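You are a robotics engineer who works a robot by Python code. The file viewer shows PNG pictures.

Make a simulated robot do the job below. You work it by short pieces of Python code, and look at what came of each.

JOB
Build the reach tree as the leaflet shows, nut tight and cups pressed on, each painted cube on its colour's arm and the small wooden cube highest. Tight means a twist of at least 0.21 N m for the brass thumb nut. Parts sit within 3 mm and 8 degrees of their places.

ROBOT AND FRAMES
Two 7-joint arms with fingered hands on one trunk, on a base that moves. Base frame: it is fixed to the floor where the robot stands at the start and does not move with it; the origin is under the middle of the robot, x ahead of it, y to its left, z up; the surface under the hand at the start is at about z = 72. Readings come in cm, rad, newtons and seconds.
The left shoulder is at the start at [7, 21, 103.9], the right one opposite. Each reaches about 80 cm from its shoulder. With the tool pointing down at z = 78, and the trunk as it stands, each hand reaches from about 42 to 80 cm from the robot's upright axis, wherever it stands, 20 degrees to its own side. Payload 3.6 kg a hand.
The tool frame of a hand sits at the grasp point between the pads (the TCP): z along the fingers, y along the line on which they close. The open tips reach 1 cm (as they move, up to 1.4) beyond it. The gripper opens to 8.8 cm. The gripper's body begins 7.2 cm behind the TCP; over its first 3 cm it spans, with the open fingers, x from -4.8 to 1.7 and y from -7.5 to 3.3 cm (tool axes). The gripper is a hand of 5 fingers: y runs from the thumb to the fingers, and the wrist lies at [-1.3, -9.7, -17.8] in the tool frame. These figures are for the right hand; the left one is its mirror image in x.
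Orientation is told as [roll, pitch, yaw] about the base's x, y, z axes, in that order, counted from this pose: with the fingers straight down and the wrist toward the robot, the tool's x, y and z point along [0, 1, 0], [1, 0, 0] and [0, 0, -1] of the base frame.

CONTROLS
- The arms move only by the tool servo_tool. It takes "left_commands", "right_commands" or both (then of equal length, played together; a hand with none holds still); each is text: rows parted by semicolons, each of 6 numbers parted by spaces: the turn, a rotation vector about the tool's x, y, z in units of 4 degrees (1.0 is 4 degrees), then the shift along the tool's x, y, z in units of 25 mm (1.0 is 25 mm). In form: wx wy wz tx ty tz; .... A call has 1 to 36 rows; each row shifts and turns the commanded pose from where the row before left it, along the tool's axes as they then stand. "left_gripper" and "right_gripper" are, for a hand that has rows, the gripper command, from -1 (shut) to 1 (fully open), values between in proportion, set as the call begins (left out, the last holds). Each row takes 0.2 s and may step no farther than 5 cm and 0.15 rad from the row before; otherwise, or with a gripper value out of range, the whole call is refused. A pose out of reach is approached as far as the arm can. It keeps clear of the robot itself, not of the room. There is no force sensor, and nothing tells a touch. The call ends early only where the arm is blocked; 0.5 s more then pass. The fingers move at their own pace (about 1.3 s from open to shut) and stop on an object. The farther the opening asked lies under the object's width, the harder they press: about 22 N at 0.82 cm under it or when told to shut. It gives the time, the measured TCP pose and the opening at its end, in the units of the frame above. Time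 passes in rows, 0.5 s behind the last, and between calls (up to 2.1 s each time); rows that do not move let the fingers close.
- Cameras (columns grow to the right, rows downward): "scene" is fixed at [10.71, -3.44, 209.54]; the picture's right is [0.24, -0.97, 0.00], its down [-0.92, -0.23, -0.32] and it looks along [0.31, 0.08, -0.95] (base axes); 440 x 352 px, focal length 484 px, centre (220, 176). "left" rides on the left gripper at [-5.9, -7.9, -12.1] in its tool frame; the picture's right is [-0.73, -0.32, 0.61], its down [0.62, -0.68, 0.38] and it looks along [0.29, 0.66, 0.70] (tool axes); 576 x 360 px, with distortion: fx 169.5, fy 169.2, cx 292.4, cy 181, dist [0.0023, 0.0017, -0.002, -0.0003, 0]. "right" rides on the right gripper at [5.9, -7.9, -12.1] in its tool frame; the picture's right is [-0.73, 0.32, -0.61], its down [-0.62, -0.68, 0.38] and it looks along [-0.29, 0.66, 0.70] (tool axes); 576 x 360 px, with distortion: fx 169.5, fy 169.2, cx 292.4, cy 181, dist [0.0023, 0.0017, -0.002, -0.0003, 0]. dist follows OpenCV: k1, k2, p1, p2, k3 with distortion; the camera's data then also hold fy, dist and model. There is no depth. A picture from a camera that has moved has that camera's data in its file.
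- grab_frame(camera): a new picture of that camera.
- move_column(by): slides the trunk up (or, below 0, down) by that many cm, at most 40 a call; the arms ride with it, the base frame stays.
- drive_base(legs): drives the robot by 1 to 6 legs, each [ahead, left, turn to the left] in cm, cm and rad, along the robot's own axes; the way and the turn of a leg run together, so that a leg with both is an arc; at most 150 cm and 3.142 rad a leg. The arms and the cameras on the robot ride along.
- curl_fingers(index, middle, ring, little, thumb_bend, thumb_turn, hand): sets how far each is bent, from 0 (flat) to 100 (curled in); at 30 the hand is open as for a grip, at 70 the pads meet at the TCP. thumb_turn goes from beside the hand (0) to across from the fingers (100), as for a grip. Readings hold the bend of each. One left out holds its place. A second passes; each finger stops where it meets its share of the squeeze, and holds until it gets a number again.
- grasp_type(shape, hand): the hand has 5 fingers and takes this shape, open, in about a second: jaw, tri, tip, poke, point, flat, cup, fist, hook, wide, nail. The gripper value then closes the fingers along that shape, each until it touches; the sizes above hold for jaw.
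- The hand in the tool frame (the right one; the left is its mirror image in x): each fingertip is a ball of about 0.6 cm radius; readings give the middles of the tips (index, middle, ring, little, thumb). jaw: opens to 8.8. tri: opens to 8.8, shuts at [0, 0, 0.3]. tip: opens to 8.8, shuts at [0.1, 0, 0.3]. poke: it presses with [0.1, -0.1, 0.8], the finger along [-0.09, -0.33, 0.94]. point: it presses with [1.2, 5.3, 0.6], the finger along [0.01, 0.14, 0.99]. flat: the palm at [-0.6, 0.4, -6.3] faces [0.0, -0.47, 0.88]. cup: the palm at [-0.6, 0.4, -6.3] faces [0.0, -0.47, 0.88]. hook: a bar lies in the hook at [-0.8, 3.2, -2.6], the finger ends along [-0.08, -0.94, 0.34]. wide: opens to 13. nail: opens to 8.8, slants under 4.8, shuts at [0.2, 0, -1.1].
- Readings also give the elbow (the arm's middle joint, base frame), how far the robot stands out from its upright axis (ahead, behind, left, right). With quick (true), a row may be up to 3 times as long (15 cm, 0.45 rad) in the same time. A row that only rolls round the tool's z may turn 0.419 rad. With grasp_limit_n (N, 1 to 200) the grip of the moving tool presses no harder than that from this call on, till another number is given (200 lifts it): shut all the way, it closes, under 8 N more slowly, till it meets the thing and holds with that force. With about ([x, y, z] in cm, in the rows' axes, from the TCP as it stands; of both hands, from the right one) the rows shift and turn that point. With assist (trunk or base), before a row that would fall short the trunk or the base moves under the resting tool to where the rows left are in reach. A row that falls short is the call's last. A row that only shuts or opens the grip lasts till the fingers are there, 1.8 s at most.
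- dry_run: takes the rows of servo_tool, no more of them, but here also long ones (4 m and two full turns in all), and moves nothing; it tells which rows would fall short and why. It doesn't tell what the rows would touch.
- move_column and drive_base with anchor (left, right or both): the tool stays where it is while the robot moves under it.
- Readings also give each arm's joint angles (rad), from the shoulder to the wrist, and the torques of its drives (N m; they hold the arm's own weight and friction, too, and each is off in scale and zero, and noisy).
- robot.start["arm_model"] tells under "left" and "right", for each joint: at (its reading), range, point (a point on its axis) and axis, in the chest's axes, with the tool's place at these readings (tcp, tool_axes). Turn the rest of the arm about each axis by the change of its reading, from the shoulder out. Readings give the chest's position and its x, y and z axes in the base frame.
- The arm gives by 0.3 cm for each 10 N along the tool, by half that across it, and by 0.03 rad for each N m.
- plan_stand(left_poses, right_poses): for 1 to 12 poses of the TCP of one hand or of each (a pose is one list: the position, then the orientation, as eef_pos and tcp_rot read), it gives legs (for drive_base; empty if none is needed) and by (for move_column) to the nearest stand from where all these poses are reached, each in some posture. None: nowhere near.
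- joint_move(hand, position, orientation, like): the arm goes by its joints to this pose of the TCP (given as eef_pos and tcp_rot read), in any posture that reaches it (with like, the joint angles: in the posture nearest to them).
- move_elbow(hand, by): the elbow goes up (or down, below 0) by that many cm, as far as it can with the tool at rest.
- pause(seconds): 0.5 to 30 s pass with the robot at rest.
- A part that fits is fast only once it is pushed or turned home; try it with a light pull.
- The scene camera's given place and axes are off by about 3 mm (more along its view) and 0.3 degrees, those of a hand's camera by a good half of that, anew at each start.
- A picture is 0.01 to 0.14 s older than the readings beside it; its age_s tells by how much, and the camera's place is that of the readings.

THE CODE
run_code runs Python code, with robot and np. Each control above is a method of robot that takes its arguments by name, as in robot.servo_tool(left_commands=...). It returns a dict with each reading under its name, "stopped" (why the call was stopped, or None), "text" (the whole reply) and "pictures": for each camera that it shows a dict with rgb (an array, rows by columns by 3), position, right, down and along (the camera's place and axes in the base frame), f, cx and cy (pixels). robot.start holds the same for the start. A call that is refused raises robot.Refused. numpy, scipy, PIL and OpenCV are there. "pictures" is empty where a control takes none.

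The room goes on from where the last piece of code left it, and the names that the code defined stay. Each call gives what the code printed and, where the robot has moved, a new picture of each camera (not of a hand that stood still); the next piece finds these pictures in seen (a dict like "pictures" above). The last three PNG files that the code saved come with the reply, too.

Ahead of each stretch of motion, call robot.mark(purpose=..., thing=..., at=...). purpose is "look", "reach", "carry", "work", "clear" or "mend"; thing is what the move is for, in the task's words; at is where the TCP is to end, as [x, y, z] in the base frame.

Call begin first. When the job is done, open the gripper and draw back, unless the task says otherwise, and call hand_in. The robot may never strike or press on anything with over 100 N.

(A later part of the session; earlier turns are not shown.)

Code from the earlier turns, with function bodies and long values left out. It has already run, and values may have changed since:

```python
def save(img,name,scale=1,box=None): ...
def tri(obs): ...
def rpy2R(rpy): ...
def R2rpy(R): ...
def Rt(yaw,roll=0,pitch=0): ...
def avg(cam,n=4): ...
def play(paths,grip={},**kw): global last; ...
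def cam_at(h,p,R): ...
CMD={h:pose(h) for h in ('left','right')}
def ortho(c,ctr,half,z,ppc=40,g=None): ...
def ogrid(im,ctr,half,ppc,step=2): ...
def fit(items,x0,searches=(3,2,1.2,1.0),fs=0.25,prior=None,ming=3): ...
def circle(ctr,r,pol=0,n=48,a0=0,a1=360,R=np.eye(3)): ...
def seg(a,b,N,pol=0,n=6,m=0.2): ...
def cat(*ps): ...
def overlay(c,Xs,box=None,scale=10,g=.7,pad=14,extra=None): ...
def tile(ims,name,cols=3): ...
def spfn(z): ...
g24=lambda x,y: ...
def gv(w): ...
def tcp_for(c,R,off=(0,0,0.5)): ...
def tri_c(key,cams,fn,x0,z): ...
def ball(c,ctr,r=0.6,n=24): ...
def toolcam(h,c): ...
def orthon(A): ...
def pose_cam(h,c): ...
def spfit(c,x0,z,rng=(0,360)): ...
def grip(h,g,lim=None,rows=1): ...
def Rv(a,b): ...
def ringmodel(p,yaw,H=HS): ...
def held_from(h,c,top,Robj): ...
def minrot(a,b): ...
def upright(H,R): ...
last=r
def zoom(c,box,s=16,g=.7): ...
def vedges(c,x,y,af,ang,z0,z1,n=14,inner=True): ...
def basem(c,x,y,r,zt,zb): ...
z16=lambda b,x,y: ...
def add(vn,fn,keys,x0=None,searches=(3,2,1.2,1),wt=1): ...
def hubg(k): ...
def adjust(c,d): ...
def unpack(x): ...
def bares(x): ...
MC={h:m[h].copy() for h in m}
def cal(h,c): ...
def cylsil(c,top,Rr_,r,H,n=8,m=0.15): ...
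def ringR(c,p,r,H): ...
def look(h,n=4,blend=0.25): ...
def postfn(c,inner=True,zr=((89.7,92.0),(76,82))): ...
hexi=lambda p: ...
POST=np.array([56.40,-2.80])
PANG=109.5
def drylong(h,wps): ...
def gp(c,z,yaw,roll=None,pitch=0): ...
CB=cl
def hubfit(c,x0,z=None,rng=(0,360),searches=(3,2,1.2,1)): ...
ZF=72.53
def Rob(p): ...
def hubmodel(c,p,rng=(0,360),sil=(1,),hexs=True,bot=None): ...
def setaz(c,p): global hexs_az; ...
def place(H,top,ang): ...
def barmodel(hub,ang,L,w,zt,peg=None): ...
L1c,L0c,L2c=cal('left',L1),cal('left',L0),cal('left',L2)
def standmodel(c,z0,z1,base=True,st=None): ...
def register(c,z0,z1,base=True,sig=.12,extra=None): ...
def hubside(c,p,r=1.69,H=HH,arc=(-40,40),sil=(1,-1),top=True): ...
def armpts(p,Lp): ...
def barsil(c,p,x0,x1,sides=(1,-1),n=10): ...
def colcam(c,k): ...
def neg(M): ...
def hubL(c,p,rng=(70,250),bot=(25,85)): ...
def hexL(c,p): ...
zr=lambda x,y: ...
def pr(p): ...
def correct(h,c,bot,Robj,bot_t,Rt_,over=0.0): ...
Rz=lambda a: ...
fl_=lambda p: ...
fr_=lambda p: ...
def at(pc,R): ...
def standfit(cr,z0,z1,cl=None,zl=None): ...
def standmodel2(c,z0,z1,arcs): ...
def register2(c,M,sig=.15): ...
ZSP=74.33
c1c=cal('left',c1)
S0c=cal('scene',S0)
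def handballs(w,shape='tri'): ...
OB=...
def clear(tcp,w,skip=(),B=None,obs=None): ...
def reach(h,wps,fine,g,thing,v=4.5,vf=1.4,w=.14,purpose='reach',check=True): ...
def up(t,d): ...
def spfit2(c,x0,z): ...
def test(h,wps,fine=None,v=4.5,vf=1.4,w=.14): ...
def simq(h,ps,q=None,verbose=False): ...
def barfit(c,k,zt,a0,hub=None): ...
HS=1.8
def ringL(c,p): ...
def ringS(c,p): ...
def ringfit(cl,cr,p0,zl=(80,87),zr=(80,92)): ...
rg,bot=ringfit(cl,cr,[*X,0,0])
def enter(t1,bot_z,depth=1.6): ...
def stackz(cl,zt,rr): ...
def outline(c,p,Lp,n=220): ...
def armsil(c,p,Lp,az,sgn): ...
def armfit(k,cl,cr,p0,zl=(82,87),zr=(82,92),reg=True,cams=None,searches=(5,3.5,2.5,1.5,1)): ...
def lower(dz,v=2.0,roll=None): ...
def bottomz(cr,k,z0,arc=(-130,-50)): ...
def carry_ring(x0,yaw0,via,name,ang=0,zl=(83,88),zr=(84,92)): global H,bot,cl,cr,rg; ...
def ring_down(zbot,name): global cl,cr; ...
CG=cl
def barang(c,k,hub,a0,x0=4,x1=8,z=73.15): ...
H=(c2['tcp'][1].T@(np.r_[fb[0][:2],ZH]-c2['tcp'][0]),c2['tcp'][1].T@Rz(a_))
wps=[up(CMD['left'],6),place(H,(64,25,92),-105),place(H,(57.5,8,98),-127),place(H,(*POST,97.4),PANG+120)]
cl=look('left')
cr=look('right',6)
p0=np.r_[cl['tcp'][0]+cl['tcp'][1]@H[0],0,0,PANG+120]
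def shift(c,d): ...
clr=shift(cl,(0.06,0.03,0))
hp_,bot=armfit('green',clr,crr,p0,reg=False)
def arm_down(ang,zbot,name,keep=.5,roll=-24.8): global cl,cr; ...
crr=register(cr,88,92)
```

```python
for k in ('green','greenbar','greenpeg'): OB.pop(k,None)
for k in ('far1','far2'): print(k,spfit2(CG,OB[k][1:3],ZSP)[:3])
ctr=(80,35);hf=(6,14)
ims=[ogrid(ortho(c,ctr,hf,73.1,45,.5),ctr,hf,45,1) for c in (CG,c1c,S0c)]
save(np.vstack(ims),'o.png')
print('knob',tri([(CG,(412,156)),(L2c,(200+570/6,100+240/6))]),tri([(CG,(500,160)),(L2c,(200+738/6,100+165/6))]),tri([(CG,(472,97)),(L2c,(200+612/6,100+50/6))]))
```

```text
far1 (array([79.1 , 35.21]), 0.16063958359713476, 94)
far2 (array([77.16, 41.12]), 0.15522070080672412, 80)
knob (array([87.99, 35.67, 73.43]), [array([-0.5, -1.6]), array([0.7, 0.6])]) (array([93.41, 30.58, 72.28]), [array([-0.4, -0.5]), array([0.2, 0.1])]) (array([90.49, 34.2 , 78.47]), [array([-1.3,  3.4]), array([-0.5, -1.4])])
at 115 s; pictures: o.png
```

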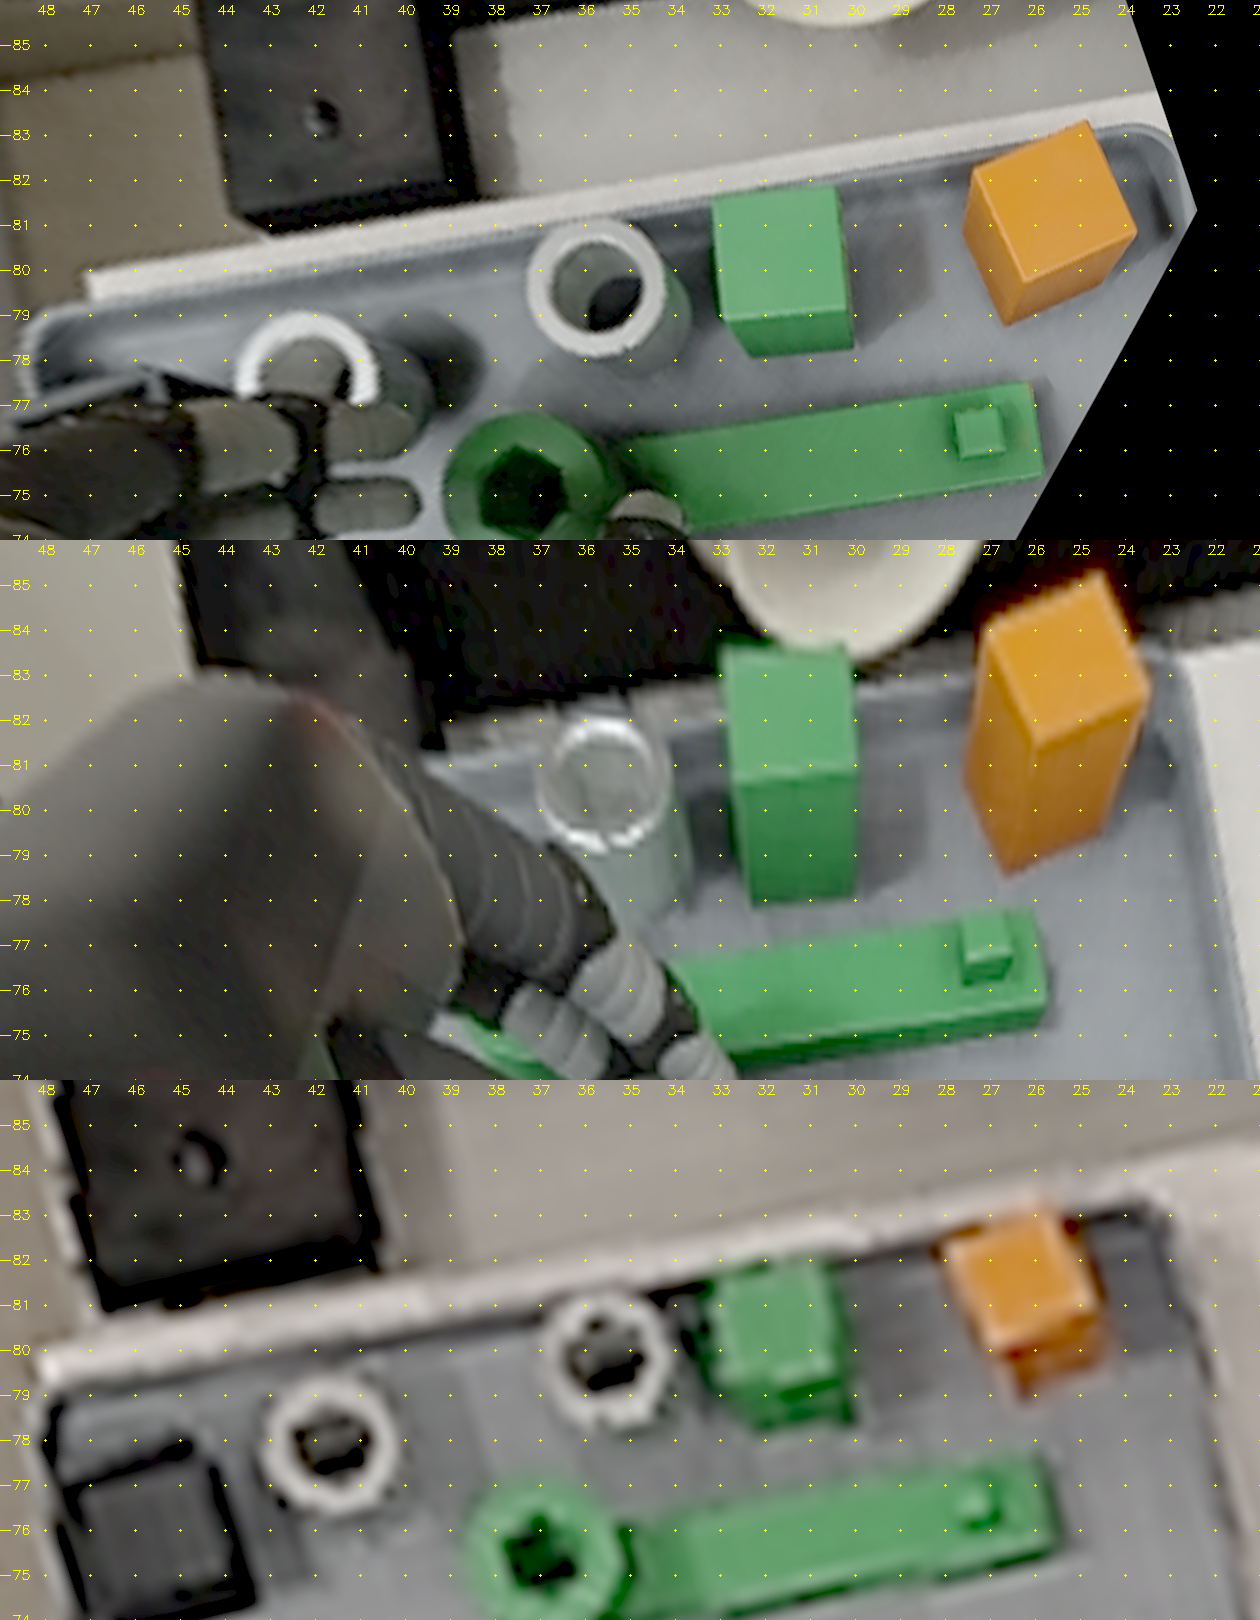

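```python
def boxsil(c,ctr,R,sx,sy,h,vis=None,n=7,pol=0,m=.18):
    """ctr = middle of the bottom face; silhouette edges seen from c"""
    ctr=np.array(ctr,float); hs=np.array([sx/2,sy/2,h/2]); mid=ctr+R[:,2]*h/2
    if vis is None:
        d=R.T@(c['position']-mid); vis={(a,s):d[a]*s>hs[a] for a in range(3) for s in (1,-1)}
    out=[]
    for a,b,e in ((0,1,2),(0,2,1),(1,2,0)):
        for sa in (1,-1):
            for sb in (1,-1):
                if vis[a,sa]!=vis[b,sb]:
                    p=np.zeros(3);p[a]=sa*hs[a];p[b]=sb*hs[b]; u=np.zeros(3);u[e]=hs[e]; N=np.zeros(3); N[a]=sa;N[b]=sb
                    out.append(seg(mid+R@(p-u),mid+R@(p+u),R@N/1.414,pol,n,m))
    return cat(*out),vis
def boxfit(cams,x0,size,free=False,z=None,pol=0,searches=(4,3,2,1.2,1),col=None):
    z=ZF if z is None else z; its=[]
    for c in cams:
        vis=boxsil(c,(x0[0],x0[1],z),Rz(x0[2]),size[0],size[0],size[1])[1]
        its.append((colcam(c,col) if col else c,(lambda c,vis:lambda p:boxsil(c,(p[0],p[1],z),Rz(p[2]),*((p[3],p[3],p[4]) if free else (size[0],size[0],size[1])),vis,pol=pol)[0])(c,vis)))
    f=fit(its,list(x0)+(list(size) if free else []),searches,fs=.4); return f,its
f,its=boxfit([CB,L1c,S0c],(51.3,40.5,54),(3.3,1.7),True,pol=1); print('cup2',f[:3]); ims=[overlay(CB,its[0][1](f[0])[0],scale=9,pad=5,g=.5)]
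f,its=boxfit([CB,L1c,L2c,S0c],(61.4,41.9,52),(3.3,1.7),True,pol=1); print('cup3',f[:3]); ims+=[overlay(CB,its[0][1](f[0])[0],scale=9,pad=5,g=.5)]
f,its=boxfit([CB,L1c,S0c],(56.45,41.15,5),(2.45,2.45),True,pol=-1,col='blue'); print('cubeB',f[:3]); ims+=[overlay(CB,its[0][1](f[0])[0],scale=9,pad=5)]
f,its=boxfit([CG,c1c,L2c,S0c],(79.55,31.4,6),(2.45,2.45),True,pol=-1,col='green'); print('cubeG',f[:3]); ims+=[overlay(CG,its[0][1](f[0])[0],scale=9,pad=5)]
f,its=boxfit([CG,c1c,L2c,S0c],(80.4,25.95,28),(2.45,2.45),True,pol=-1,col='orange'); print('cubeO',f[:3]); ims+=[overlay(CG,its[0][1](f[0])[0],scale=7,pad=5)]
f,its=boxfit([L1c,L0c,S0c],(61.3,31,44),(2.45,2.45),True,pol=-1,col='purple'); print('cubeP',f[:3]); ims+=[overlay(L1c,its[0][1](f[0])[0],scale=14,pad=5)]
tile(ims,'o.png',3)
```

```text
cup2 (array([51.51, 40.59, 53.69,  3.25,  1.26]), 0.17746857390267703, 107)
cup3 (array([61.83, 42.11, 45.49,  3.22,  1.75]), 0.16316899346121705, 136)
cubeB (array([56.42, 41.07,  5.1 ,  2.26,  3.15]), 0.2581760582396047, 116)
cubeG (array([79.55, 31.37,  5.53,  2.43,  2.59]), 0.2726572029261035, 153)
cubeO (array([80.53, 25.97, 23.66,  2.43,  2.58]), 0.21808440326931053, 147)
cubeP (array([61.53, 31.05, 52.27,  2.38,  2.48]), 0.20674721540582122, 126)
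at 115 s; pictures: none, as the robot has not moved
```

```python
import inspect
cs=look('scene',4); cl=look('left'); cr=look('right',4)
from PIL import Image
tile([zoom(cs,(0,0,440,352),2,1),zoom(cr,(120,30,400,300),3,.6)],'o.png',2)
```

```text
left cam-pose vs cmd [0.08 0.09 0.15] [ 0.13 -0.1  -0.15]
right cam-pose vs cmd [-0.06  0.   -0.17] [-0.01 -0.09  0.04]
at 115 s; pictures: o.png
```

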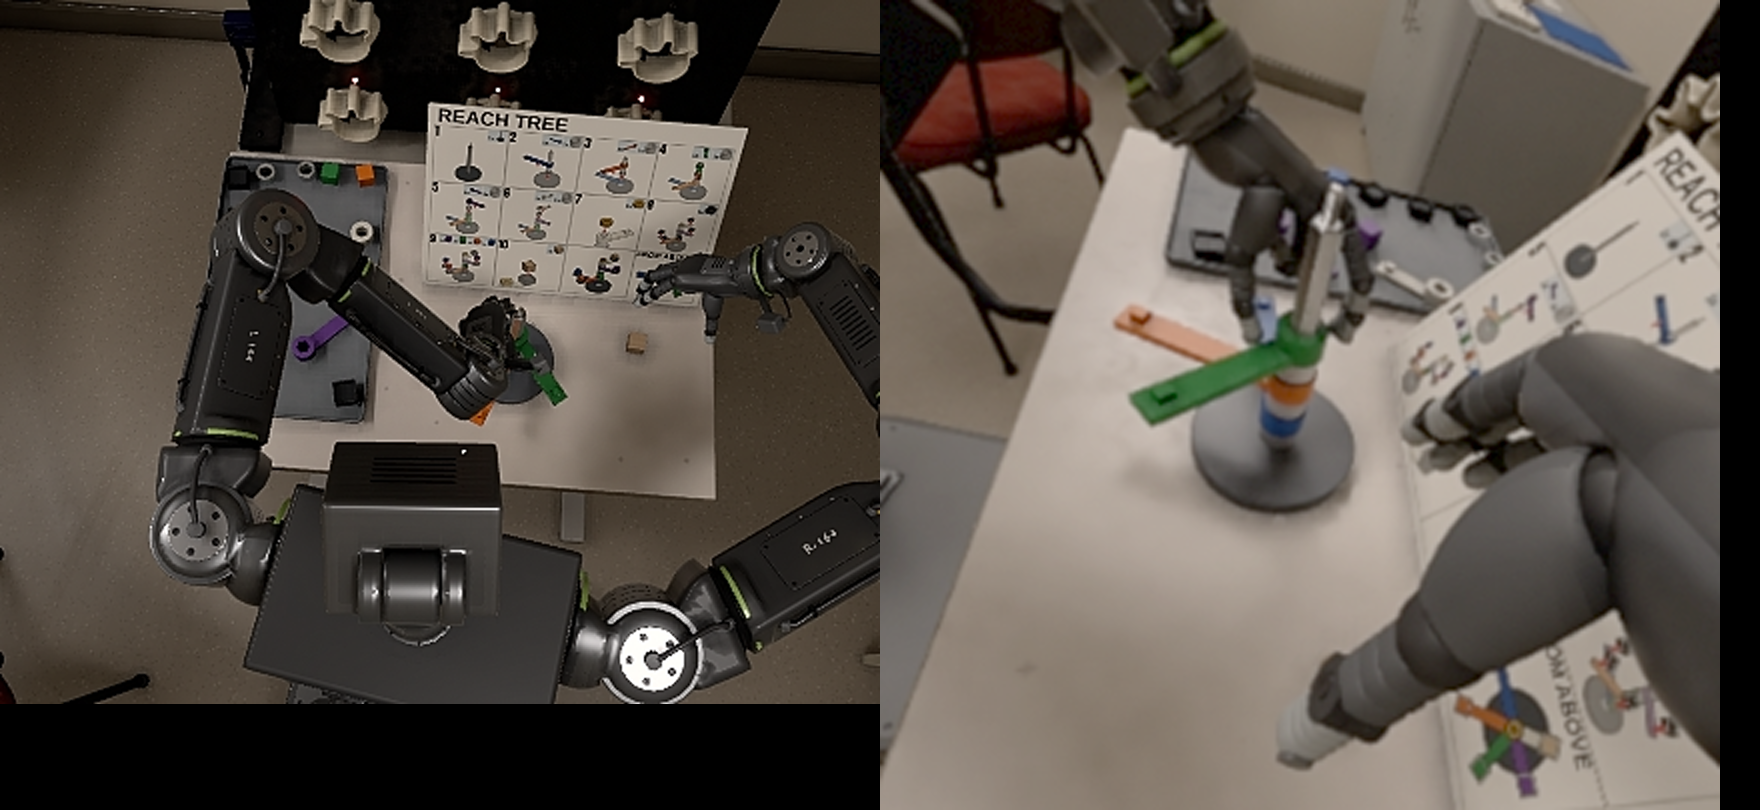

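```python
OB['far2']=('c',77.16,41.12,1.42,74.33); OB['far1']=('c',79.10,35.21,1.42,74.33)
OB['rimF']=('b',80.75,35.2,0.2,12.3,9.3,73.75); OB['rimL']=('b',58.4,44.0,20.3,0.2,9.5,73.75); OB['rimR']=('b',62.3,19.5,20.3,0.2,9.5,73.75)
OB['cubeP']=('b',61.5,31.05,1.22,1.22,48,75.0); OB['cup2']=('b',51.5,40.6,1.65,1.65,54,74.3); OB['cup3']=('b',61.8,42.1,1.65,1.65,48,74.3); OB['cubeO']=('b',80.53,25.97,1.22,1.22,27,75.0)
for w in (3.9,3.6):
  for yaw in range(0,140,10):
    t=gp((77.16,41.12),73.45,yaw,-25)
    print(w,yaw,clear(t,w,('far2',)), [clear(up(t,d),w,('far2',))[:2] for d in (0.7,1.5)])
im=ortho(CG,(75,37),10,74.3,40,.6); save(ogrid(im,(75,37),10,40),'o.png')
```

```text
3.9 0 (-0.68, 'rimF', 11) [(-0.38, 'rimF'), (0.42, 'rimF')]
3.9 10 (-0.78, 'rimF', 11) [(-0.38, 'rimF'), (0.42, 'rimF')]
3.9 20 (-0.65, 'rimF', 11) [(-0.38, 'rimF'), (0.42, 'rimF')]
3.9 30 (-0.46, 'rimF', 6) [(-0.3, 'rimF'), (0.44, 'rimF')]
3.9 40 (-0.46, 'rimF', 6) [(-0.05, 'rimF'), (0.54, 'rimF')]
3.9 50 (-0.46, 'rimF', 6) [(0.24, 'rimF'), (0.75, 'rimF')]
3.9 60 (-0.3, 'rimF', 6) [(0.25, 'cup5'), (0.37, 'cup5')]
3.9 70 (-0.28, 'cup5', 12) [(-0.19, 'cup5'), (0.03, 'cup5')]
3.9 80 (-0.71, 'cup5', 12) [(-0.65, 'cup5'), (-0.13, 'cup5')]
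3.9 90 (-0.88, 'cup5', 11) [(-0.88, 'cup5'), (-0.13, 'cup5')]
3.9 100 (-0.82, 'cup5', 11) [(-0.82, 'cup5'), (-0.13, 'cup5')]
3.9 110 (-0.73, 'cup5', 6) [(-0.69, 'cup5'), (-0.13, 'cup5')]
3.9 120 (-0.84, 'cup5', 6) [(-0.47, 'cup5'), (-0.11, 'cup5')]
3.9 130 (-0.77, 'cup5', 6) [(-0.31, 'cup5'), (0.03, 'cup5')]
3.6 0 (-0.77, 'rimF', 11) [(-0.38, 'rimF'), (0.42, 'rimF')]
3.6 10 (-0.67, 'rimF', 11) [(-0.38, 'rimF'), (0.42, 'rimF')]
3.6 20 (-0.5, 'rimF', 11) [(-0.36, 'rimF'), (0.43, 'rimF')]
3.6 30 (-0.46, 'rimF', 6) [(-0.2, 'rimF'), (0.48, 'rimF')]
3.6 40 (-0.46, 'rimF', 6) [(0.08, 'rimF'), (0.61, 'rimF')]
3.6 50 (-0.41, 'rimF', 6) [(0.25, 'rimF'), (0.68, 'cup5')]
3.6 60 (-0.23, 'cup5', 16) [(0.16, 'cup5'), (0.29, 'cup5')]
3.6 70 (-0.35, 'cup5', 12) [(-0.27, 'cup5'), (-0.02, 'cup5')]
3.6 80 (-0.71, 'cup5', 11) [(-0.71, 'cup5'), (-0.13, 'cup5')]
3.6 90 (-0.73, 'cup5', 11) [(-0.73, 'cup5'), (-0.13, 'cup5')]
3.6 100 (-0.71, 'cup5', 12) [(-0.67, 'cup5'), (-0.13, 'cup5')]
3.6 110 (-0.71, 'cup5', 12) [(-0.54, 'cup5'), (-0.12, 'cup5')]
3.6 120 (-0.71, 'cup5', 12) [(-0.33, 'cup5'), (-0.05, 'cup5')]
3.6 130 (-0.64, 'cup5', 6) [(-0.31, 'cup5'), (0.12, 'cup5')]
at 115 s; pictures: o.png
```

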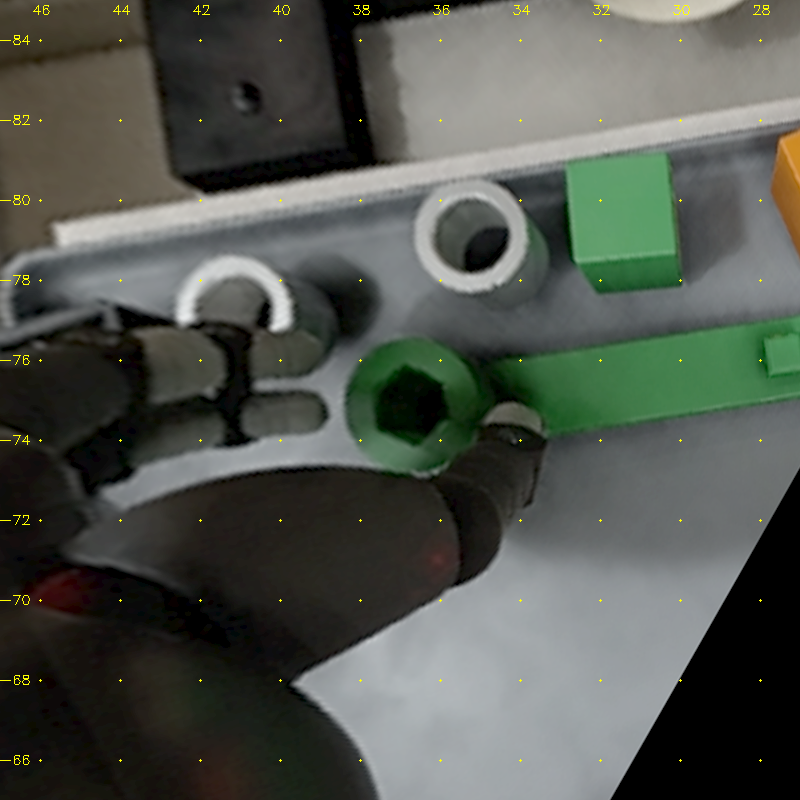

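```python
res=[]
c0=np.array([77.16,41.12])
for yaw in range(44,76,4):
  for roll in (-25,-22):
   for pitch in (0,):
    for z in (73.6,73.75,73.9):
     for w in (3.3,3.5,3.7):
      for off in (0,-.15,-.3,-.45):
        d=np.array([np.cos(np.radians(yaw)),np.sin(np.radians(yaw))])
        t=gp(c0+off*d,z,yaw,roll,pitch)
        a=min([clear(up(t,dd),w,('far2',)) for dd in (0,.4)])
        b=min([clear(up(t,dd),w,obs={'far2':OB['far2']}) for dd in (0,.4)])
        res.append((min(a[0],b[0]),yaw,roll,z,w,off,a,b))
res.sort(key=lambda r:-r[0])
for z in (73.6,73.75,73.9):
    for r in [r for r in res if r[3]==z][:4]: print(r)
print(last['left_fingertips'],last['left_opening'],last['left_eef_pos'])
p,R=np.array(last['left_eef_pos']),rpy2R(last['left_tcp_rot']) if 'left_tcp_rot' in last else None
print([k for k in last.keys()])
```

```text
(0.04, 56, -22, 73.6, 3.5, -0.45, (0.04, 'rimF', 6), (0.04, 'far2', 6))
(0.02, 60, -22, 73.6, 3.5, -0.3, (0.02, 'cup5', 12), (0.19, 'far2', 6))
(0.01, 56, -22, 73.6, 3.3, -0.3, (0.01, 'rimF', 6), (0.09, 'far2', 6))
(-0.0, 60, -22, 73.6, 3.3, -0.15, (-0.0, 'rimF', 6), (0.23, 'far2', 6))
(0.09, 56, -22, 73.75, 3.3, -0.3, (0.09, 'rimF', 6), (0.09, 'far2', 6))
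(0.07, 52, -25, 73.75, 3.3, -0.3, (0.07, 'rimF', 6), (0.08, 'far2', 6))
(0.07, 56, -25, 73.75, 3.3, -0.3, (0.07, 'cup5', 16), (0.08, 'far2', 6))
(0.07, 56, -25, 73.75, 3.5, -0.3, (0.07, 'rimF', 6), (0.18, 'far2', 6))
(0.18, 56, -25, 73.9, 3.5, -0.3, (0.18, 'rimF', 6), (0.18, 'far2', 6))
(0.15, 56, -25, 73.9, 3.3, -0.15, (0.15, 'rimF', 6), (0.23, 'far2', 6))
(0.14, 56, -22, 73.9, 3.5, -0.3, (0.14, 'rimF', 6), (0.19, 'far2', 6))
(0.14, 56, -22, 73.9, 3.7, -0.45, (0.16, 'rimF', 6), (0.14, 'far2', 6))
[[-0.81, 2.95, 0.37], [0.7, 2.86, 0.3], [2.11, -0.6, -4.57], [2.99, -0.71, -5.04], [-0.04, -2.92, 0.25]] 4.54 [56.07, -2.57, 84.67]
['stopped', 'text', 'clock', 'left_eef_pos', 'left_tcp_rot', 'left_opening', 'left_shape', 'left_bend', 'left_fingertips', 'left_joint angles', 'left_joint torques', 'left_elbow', 'right_eef_pos', 'right_tcp_rot', 'right_opening', 'right_shape', 'right_bend', 'right_fingertips', 'right_joint angles', 'right_joint torques', 'right_elbow', "left joints allow a turn about the tool's z of", 'trunk travel left (down, up)', 'robot x, y, heading', 'stands out', 'chest position', 'chest axes', 'pictures']
at 115 s; pictures: none, as the robot has not moved
```

```python
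p,R=CMD['left']
yaw=56; d=np.array([np.cos(np.radians(yaw)),np.sin(np.radians(yaw))])
t=gp(c0-0.25*d,73.8,yaw,-24)
A=[(p+R@np.array([0,0,-2.5])+[0,0,1],R),(p+[-1,8,3],Rt(22,-25)),(np.array([62,22,86.]),Rt(38,-25)),up(t,5.5)]
ps=test('left',A,[up(t,2.0)])
print(simq('left',ps)[-1] if False else '')
r=reach('left',A,[up(t,2.0)],None,'spacer')
if r:
    cl=look('left'); f=spfit2(cl,c0,ZSP); print(f[:3])
    im=ortho(cl,(77,41),6,74.3,60,.6); im2=ortho(cl,(77,41),6,73.75,60,.6); tile([ogrid(im,(77,41),6,60,1),ogrid(im2,(77,41),6,60,1)],'o.png',2)
```

```text
16 every row is in reach

16 rows: every row is in reach
left pos [77.2  40.94 76.19] rpy [-24.    0.   56.1] err [ 0.25 -0.08  0.12] [-0.  -0.   0.1] open 4.49 q [ 1.39  0.76 -2.14  1.04  0.78 -0.54  2.19]
t 119.6 stopped None chest [11.14, -0.01, 115.43]
  elbow [41.37, 40.35, 109.4] tips [[-0.81, 2.95, 0.37], [0.7, 2.86, 0.3], [-0.04, -2.92, 0.25]]
left cam-pose vs cmd [0.26 0.17 0.23] [ 0.02 -0.04 -0.06]
(array([77.42, 41.27]), 0.2675871395720284, 95)
at 120 s; pictures: scene, left, o.png
```

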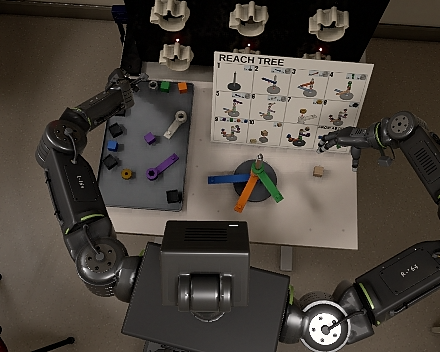

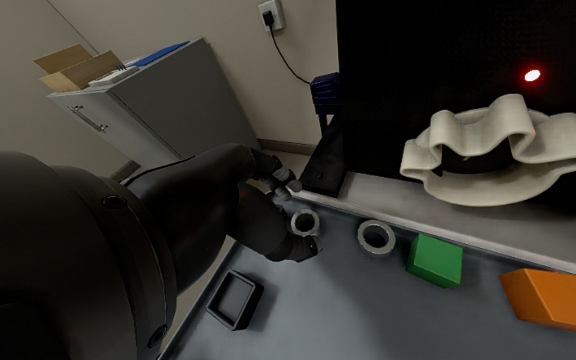

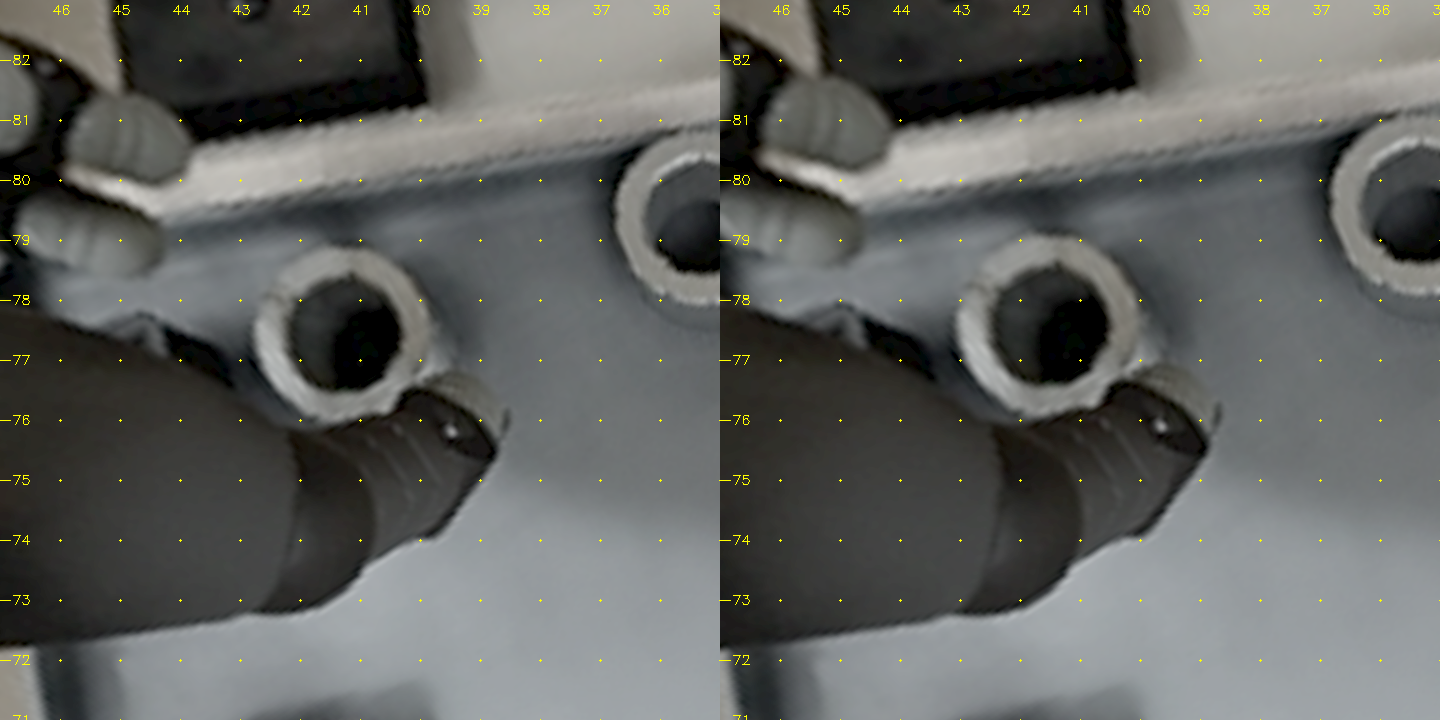

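```python
def camcmd(h,c,dp=(0,0,0)):
    tcp=(CMD[h][0]+np.array(dp,float),c['tcp'][1]); k=cam_at(h,*tcp); k['rgb']=c['rgb']; o=adjust(k,MC[h]); o['tcp']=tcp; return o
for dz in (0,.12,.23):
    k=camcmd('left',cl,(0,0,dz)); f=spfit2(k,c0,ZSP); f1=spfit2(k,(79.1,35.2),ZSP); print(dz,f[:3],f1[:3],np.linalg.norm(f[0]-f1[0]))
print(np.hypot(77.16-79.1,41.12-35.21))
tile([zoom(cl,(255,160,405,270),8,.6)],'o.png',1)
```

```text
0 (array([77.09, 40.99]), 0.19706974535033417, 95) (array([79.  , 35.11]), 0.20055785335342619, 94) 6.1821915895839075
0.12 (array([77.13, 41.05]), 0.2460106162309339, 95) (array([79.05, 35.12]), 0.20980099400016494, 94) 6.234273294651732
0.23 (array([77.16, 41.1 ]), 0.2683994515810943, 95) (array([79.09, 35.12]), 0.24296674335137375, 95) 6.28196444806541
6.220265267655388
at 120 s; pictures: o.png
```

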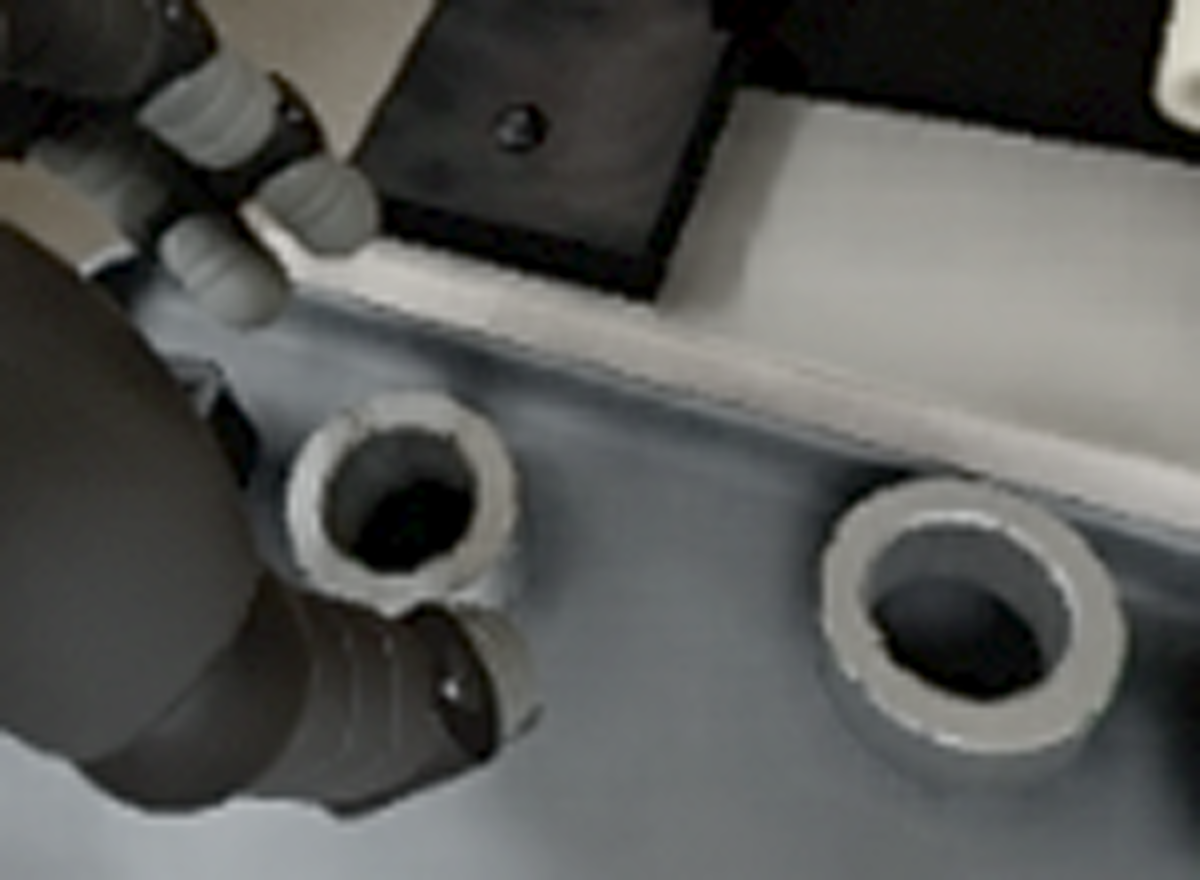

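```python
x0=np.array([77.12,41.03]); t=gp(x0-0.22*d,73.8,yaw,-24)
robot.mark(purpose='reach',thing='spacer',at=[round(float(x),1) for x in t[0]])
r=play({'left':[up(t,1.6),up(t,1.0),up(t,.4),t]},{'left':gv(3.45)}); print(r['left_fingertips'])
cl=look('left'); k=camcmd('left',cl); print(spfit2(k,x0,ZSP)[:3])
tile([zoom(cl,(255,160,405,270),8,.6)],'o.png',1)
```

```text
left pos [77.23 40.88 74.15] rpy [-24.    0.   56.1] err [ 0.31 -0.08  0.08] [-0.  -0.   0.1] open 3.56 q [ 1.33  0.72 -2.13  0.97  0.76 -0.51  2.21]
t 120.8 stopped None chest [11.15, -0.01, 115.43]
[[-0.7, 2.32, 0.31], [0.7, 2.26, 0.27], [2.11, -0.6, -4.57], [2.96, -0.59, -5.29], [-0.03, -2.27, 0.24]]
left cam-pose vs cmd [ 0.24 -0.04  0.09] [-0.06  0.02  0.02]
(array([77.04, 41.1 ]), 0.19539538948124172, 95)
at 121 s; pictures: scene, left, o.png
```

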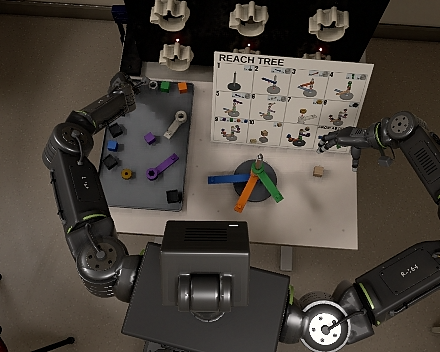

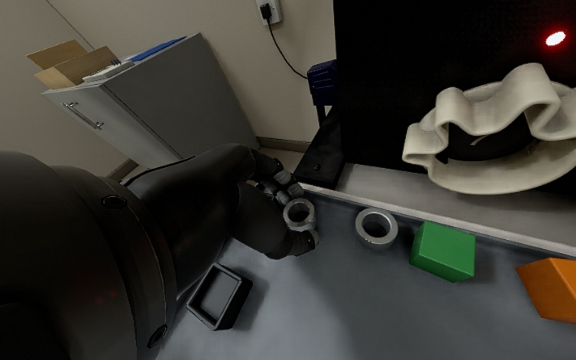

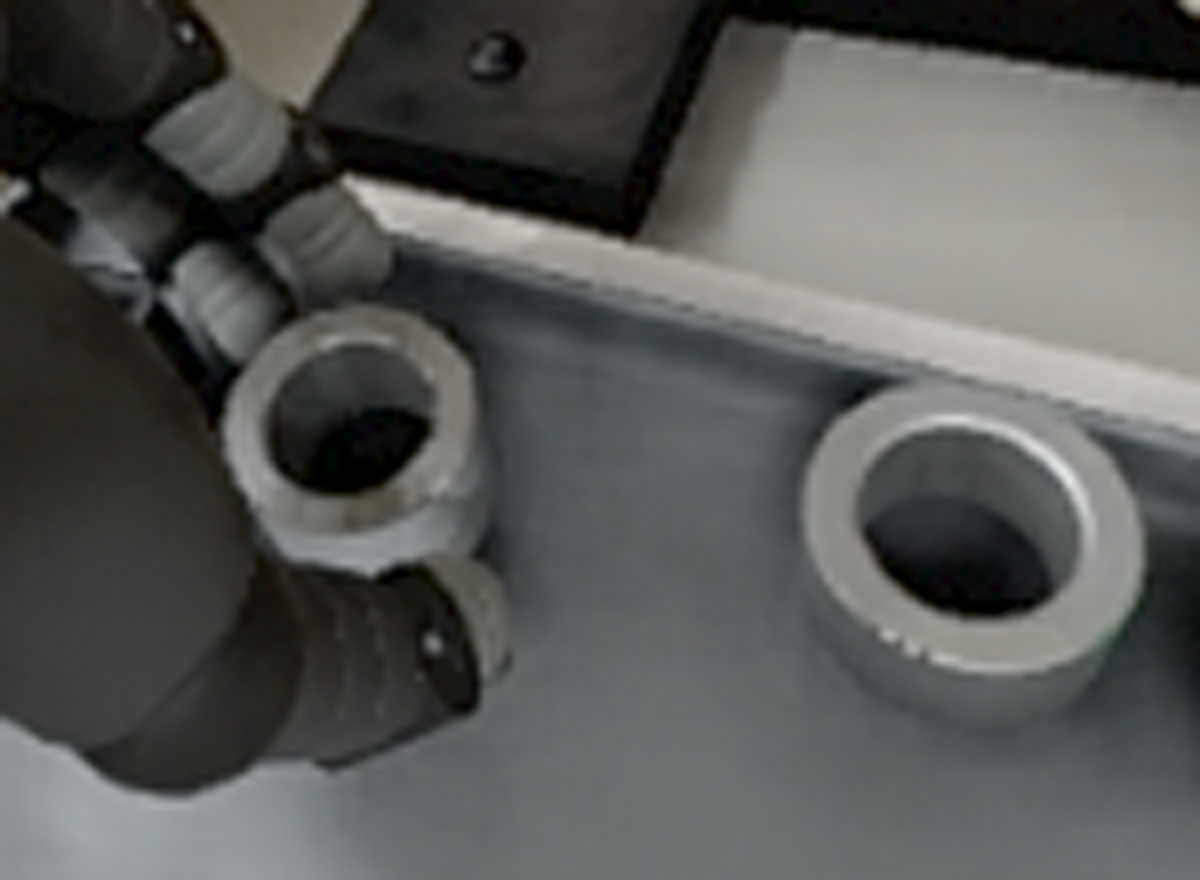

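```python
try:
    carry_ring(x0-0.2*d,56,[((70,30,86),46),((57.5,6,97.5),22)],'spacer',ang=15,zl=(85.5,89),zr=(85.5,92))
except Exception as e:
    import traceback; traceback.print_exc()
```

```text
left pos [77.23 40.91 74.13] rpy [-24.    0.   56.1] err [ 0.31 -0.05  0.06] [-0.  -0.   0.1] open 2.4 q [ 1.33  0.72 -2.12  0.97  0.76 -0.51  2.21]
t 122.1 stopped None chest [11.15, -0.01, 115.43]
  tips [[-0.72, 1.68, 0.38], [0.67, 1.8, 0.28], [2.05, -0.63, -4.89], [2.96, -0.66, -5.35], [0.05, -1.87, 0.2]]
left cam-pose vs cmd [ 0.24 -0.01  0.08] [-0.05  0.01  0.04]
(array([77.06, 41.01]), 0.24284489835935455, 89)
[-0.13  0.09 -0.2 ]
16 rows: every row is in reach
left pos [56.46 -2.85 97.09] rpy [-24.2  -0.1  15. ] err [ 0.15 -0.06  0.23] [-0.1 -0.2 -0. ] open 2.28 q [ 1.9   0.37 -1.98  2.2   0.85 -1.23  2.45]
t 126.7 stopped None chest [11.16, -0.15, 115.48]
  elbow [45.92, 29.77, 123.9] tips [[-0.74, 1.63, 0.31], [0.79, 1.71, 0.33], [0.05, -1.87, 0.2]]
left cam-pose vs cmd [ 0.21 -0.03  0.18] [-0.11 -0.18 -0.05]
right cam-pose vs cmd [-0.04 -0.08 -0.15] [0.02 0.04 0.06]
register [ 0.36 -0.07  0.11  0.08  0.32 -0.02] 0.09 117
register [ 0.03 -0.12  0.17 -0.01  0.01 -0.02] 0.1 123
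(array([56.61, -2.75, 97.32, -9.97, -0.79]), 0.2874930528308918, 104) bottom-post [ 0.24 -0.27 95.55]
at 127 s; pictures: scene, left, o.png
```

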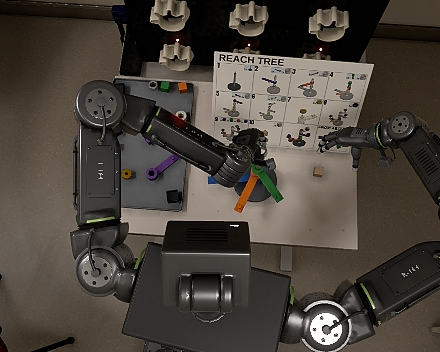

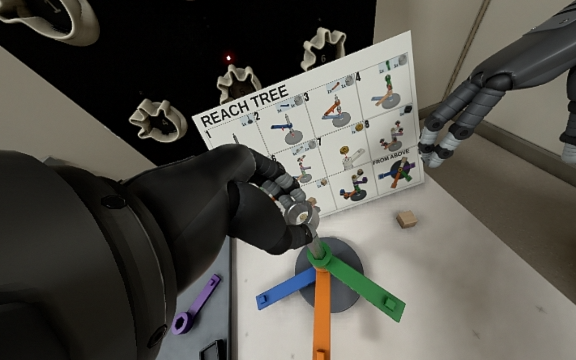

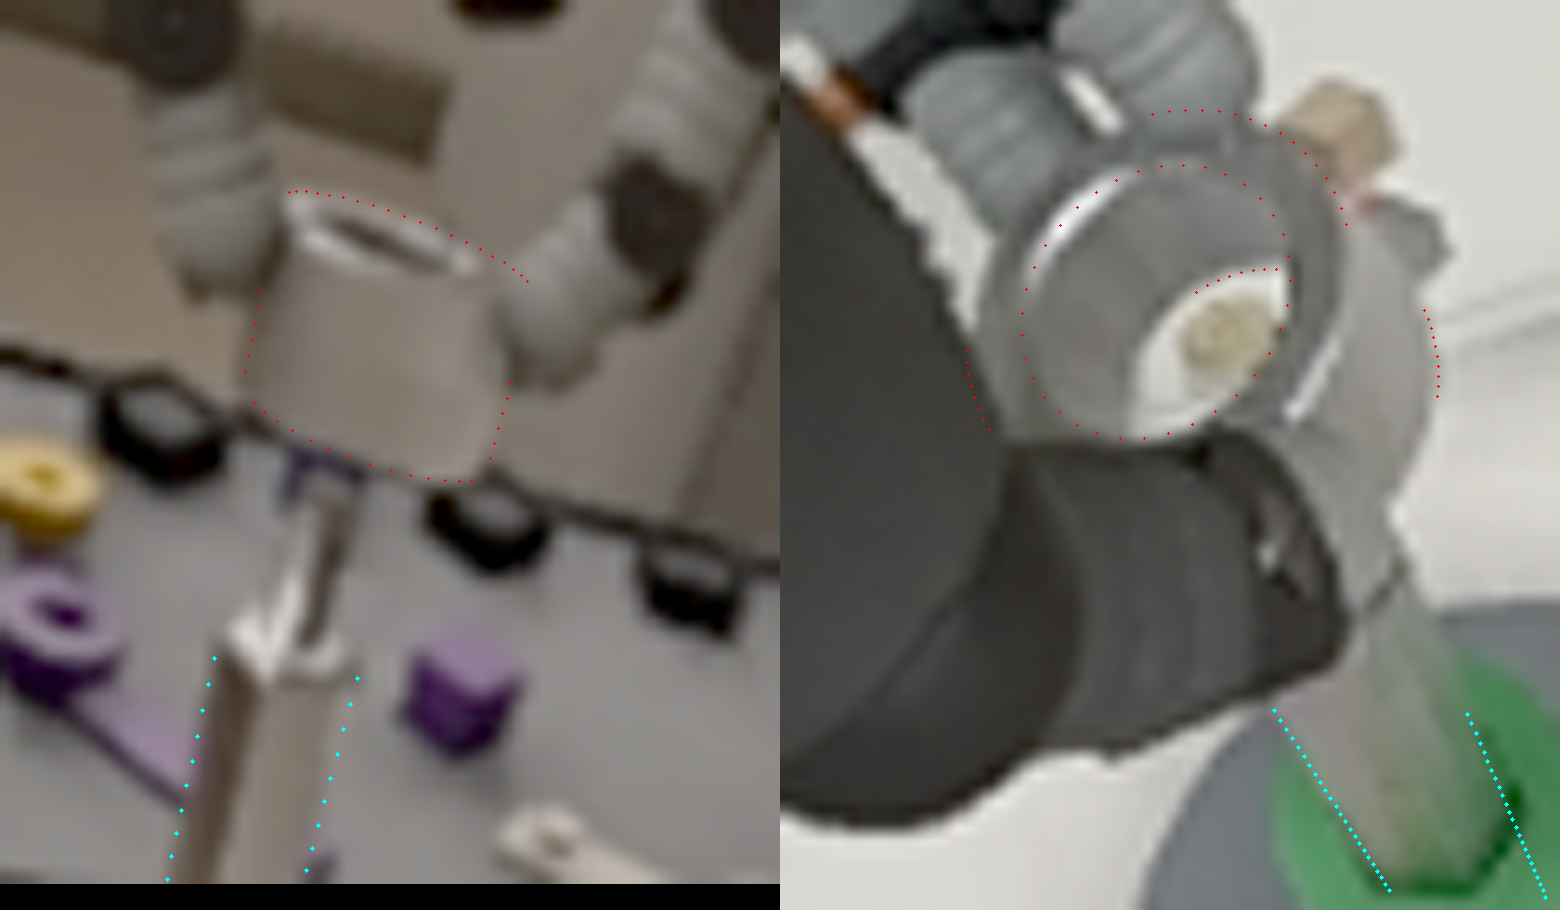

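```python
crr=register(cr,85.5,92)
for nm,clr in (('raw',cl),('shift',shift(cl,(0.06,0.03,0))),('reg',register(cl,85.5,88))):
    f=fit([(clr,lambda p:ringL(clr,p)),(crr,lambda p:ringS(crr,p))],rg,(2.5,2,1.5,1),fs=.4,prior=lambda p:p[3:5]*.02); p=f[0]
    b=p[:3]-Rv(*p[3:5])[:,2]*HS; print(nm,f[:3],b-np.r_[POST,0])
    print('  hub',hubfit(clr,(*POST,229.5),85.15)[:3])
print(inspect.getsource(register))
```

```text
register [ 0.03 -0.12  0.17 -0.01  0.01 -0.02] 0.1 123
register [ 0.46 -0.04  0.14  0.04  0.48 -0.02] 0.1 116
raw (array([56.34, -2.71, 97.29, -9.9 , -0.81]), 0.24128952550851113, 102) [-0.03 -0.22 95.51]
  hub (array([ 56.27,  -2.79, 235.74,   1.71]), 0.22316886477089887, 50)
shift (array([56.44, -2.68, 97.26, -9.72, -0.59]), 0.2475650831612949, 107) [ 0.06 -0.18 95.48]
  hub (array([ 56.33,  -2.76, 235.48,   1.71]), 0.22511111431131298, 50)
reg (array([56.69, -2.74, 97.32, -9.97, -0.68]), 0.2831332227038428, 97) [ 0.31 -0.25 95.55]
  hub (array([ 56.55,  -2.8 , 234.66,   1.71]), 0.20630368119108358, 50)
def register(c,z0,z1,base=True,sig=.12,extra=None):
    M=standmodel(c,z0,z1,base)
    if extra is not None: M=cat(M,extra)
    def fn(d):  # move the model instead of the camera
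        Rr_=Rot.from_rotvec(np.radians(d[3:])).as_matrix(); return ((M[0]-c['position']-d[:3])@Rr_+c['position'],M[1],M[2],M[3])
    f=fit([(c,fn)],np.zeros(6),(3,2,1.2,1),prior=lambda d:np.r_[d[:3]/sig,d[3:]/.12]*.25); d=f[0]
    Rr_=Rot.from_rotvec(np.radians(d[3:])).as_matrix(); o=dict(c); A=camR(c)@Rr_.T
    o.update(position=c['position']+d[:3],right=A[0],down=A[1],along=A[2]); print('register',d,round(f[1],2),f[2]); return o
at 127 s; pictures: none, as the robot has not moved
```

```python
clr=shift(cl,(0.12,0.0,0))
f=fit([(clr,lambda p:ringL(clr,p)),(crr,lambda p:ringS(crr,p))],rg,(2,1.5,1),fs=.4,prior=lambda p:p[3:5]*.02); rg=f[0]; bot=rg[:3]-Rv(*rg[3:5])[:,2]*HS; print(f[:3],bot-np.r_[POST,0])
f2=fit([(crr,lambda q:ringS(crr,np.r_[q[0],rg[1],q[1],rg[3],q[2]]))],[rg[0],rg[2],rg[4]],(2,1.5,1),fs=.4); print('right only',f2[:3])
t1=correct('left',cl,bot,Rv(*rg[3:5]),np.r_[POST,95.0],Rv(*(rg[3:5]*.25)))
print(np.degrees(R2rpy(t1[1])),t1[0])
robot.mark(purpose='carry',thing='spacer',at=[56.4,-2.8,86.7])
w0=last['left_opening']; r=enter(t1,95.0)
c=avg('right',2); save(zoom(c,(225,60,315,150),9,.55),'o.png')
```

```text
(array([56.48, -2.71, 97.27, -9.75, -0.7 ]), 0.2505083319348173, 106) [ 0.1  -0.21 95.5 ]
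right only (array([56.53, 97.28,  0.08]), 0.17501384921006963, 41)
[-16.81  -1.36  14.94] [56.22 -2.75 96.38]
left pos [56.27 -2.99 92.39] rpy [-16.7  -1.3  14.7] err [ 0.05 -0.24  0.14] [ 0.1  0.1 -0.2] open 2.29 q [ 1.9   0.23 -2.11  2.12  0.85 -1.24  2.48]
t 129.2 stopped None chest [11.22, -0.11, 115.67]
  tips [[-0.74, 1.63, 0.31], [0.79, 1.71, 0.33], [0.05, -1.87, 0.2]] [11.21, 1.36, 4.18, -1.53, -0.17, -0.74, -0.03]
at 129 s; pictures: scene, left, o.png
```

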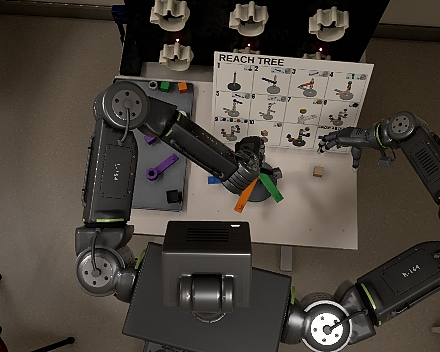

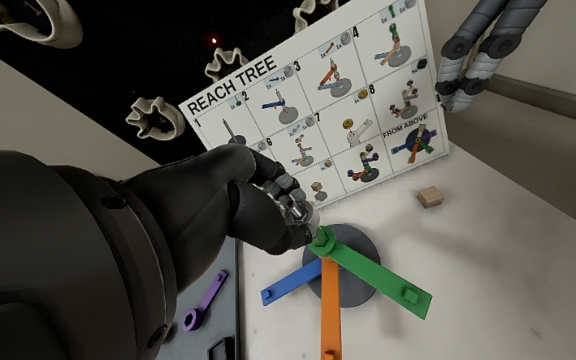

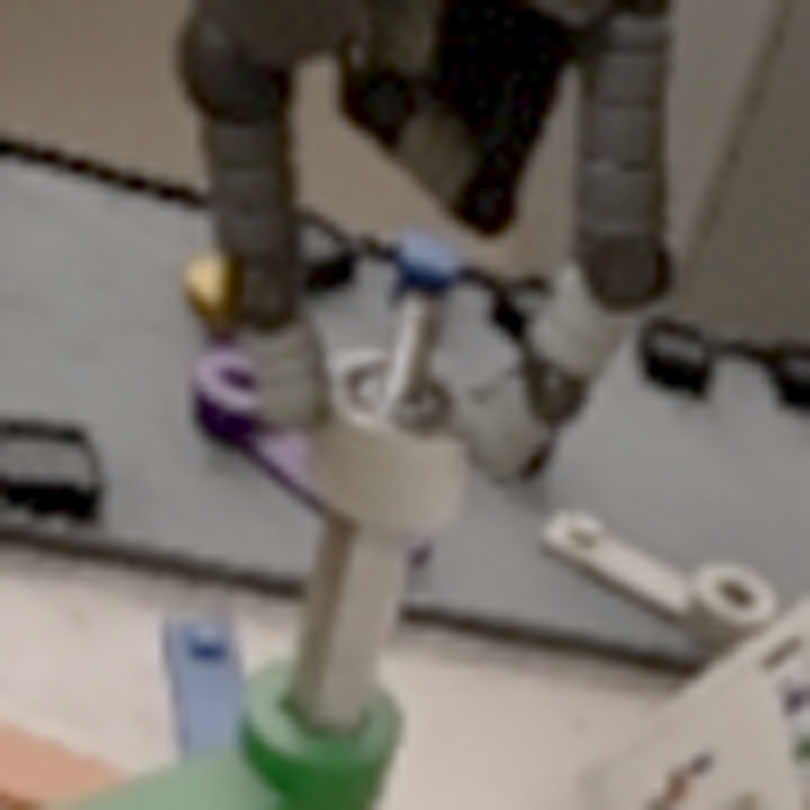

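```python
r=lower(90.87-85.12+0.05,v=2.0,roll=-21)
robot.mark(purpose='clear',thing='spacer',at=[round(float(x),1) for x in CMD['left'][0]])
r=grip('left',gv(4.5))
cl=look('left'); cr=look('right',6)
tile([zoom(cr,(205,60,305,190),7,.55),zoom(cl,(255,165,355,265),7,.5)],'o.png',2)
```

```text
left pos [56.34 -2.96 86.91] rpy [-21.1  -1.3  15. ] err [ 0.13 -0.23  0.46] [-0.1  0.   0. ] open 2.3 q [ 1.75  0.23 -2.19  2.09  0.62 -1.22  2.61]
t 130.7 stopped None chest [11.2, -0.17, 115.68]
  tips [[-0.74, 1.63, 0.31], [0.79, 1.71, 0.33], [0.05, -1.87, 0.2]] [9.63, 0.53, 3.09, -0.47, 0.38, -0.39, -0.06] [47.94, 25.96, 119.39]
left pos [56.38 -2.89 86.59] rpy [-20.9  -1.2  15. ] err [ 0.17 -0.16  0.14] [0.  0.2 0. ] open 4.48 q [ 1.74  0.23 -2.19  2.08  0.61 -1.22  2.61]
t 132.5 stopped None chest [11.24, -0.12, 115.67]
  tips [[-0.64, 2.82, 0.33], [0.68, 2.81, 0.35], [2.16, -0.47, -4.79], [2.96, -0.68, -5.12], [0.01, -2.9, 0.22]]
left cam-pose vs cmd [ 0.09 -0.03  0.19] [ 0.03  0.15 -0.09]
right cam-pose vs cmd [-0.04 -0.08 -0.15] [0.03 0.03 0.07]
at 133 s; pictures: scene, left, o.png
```

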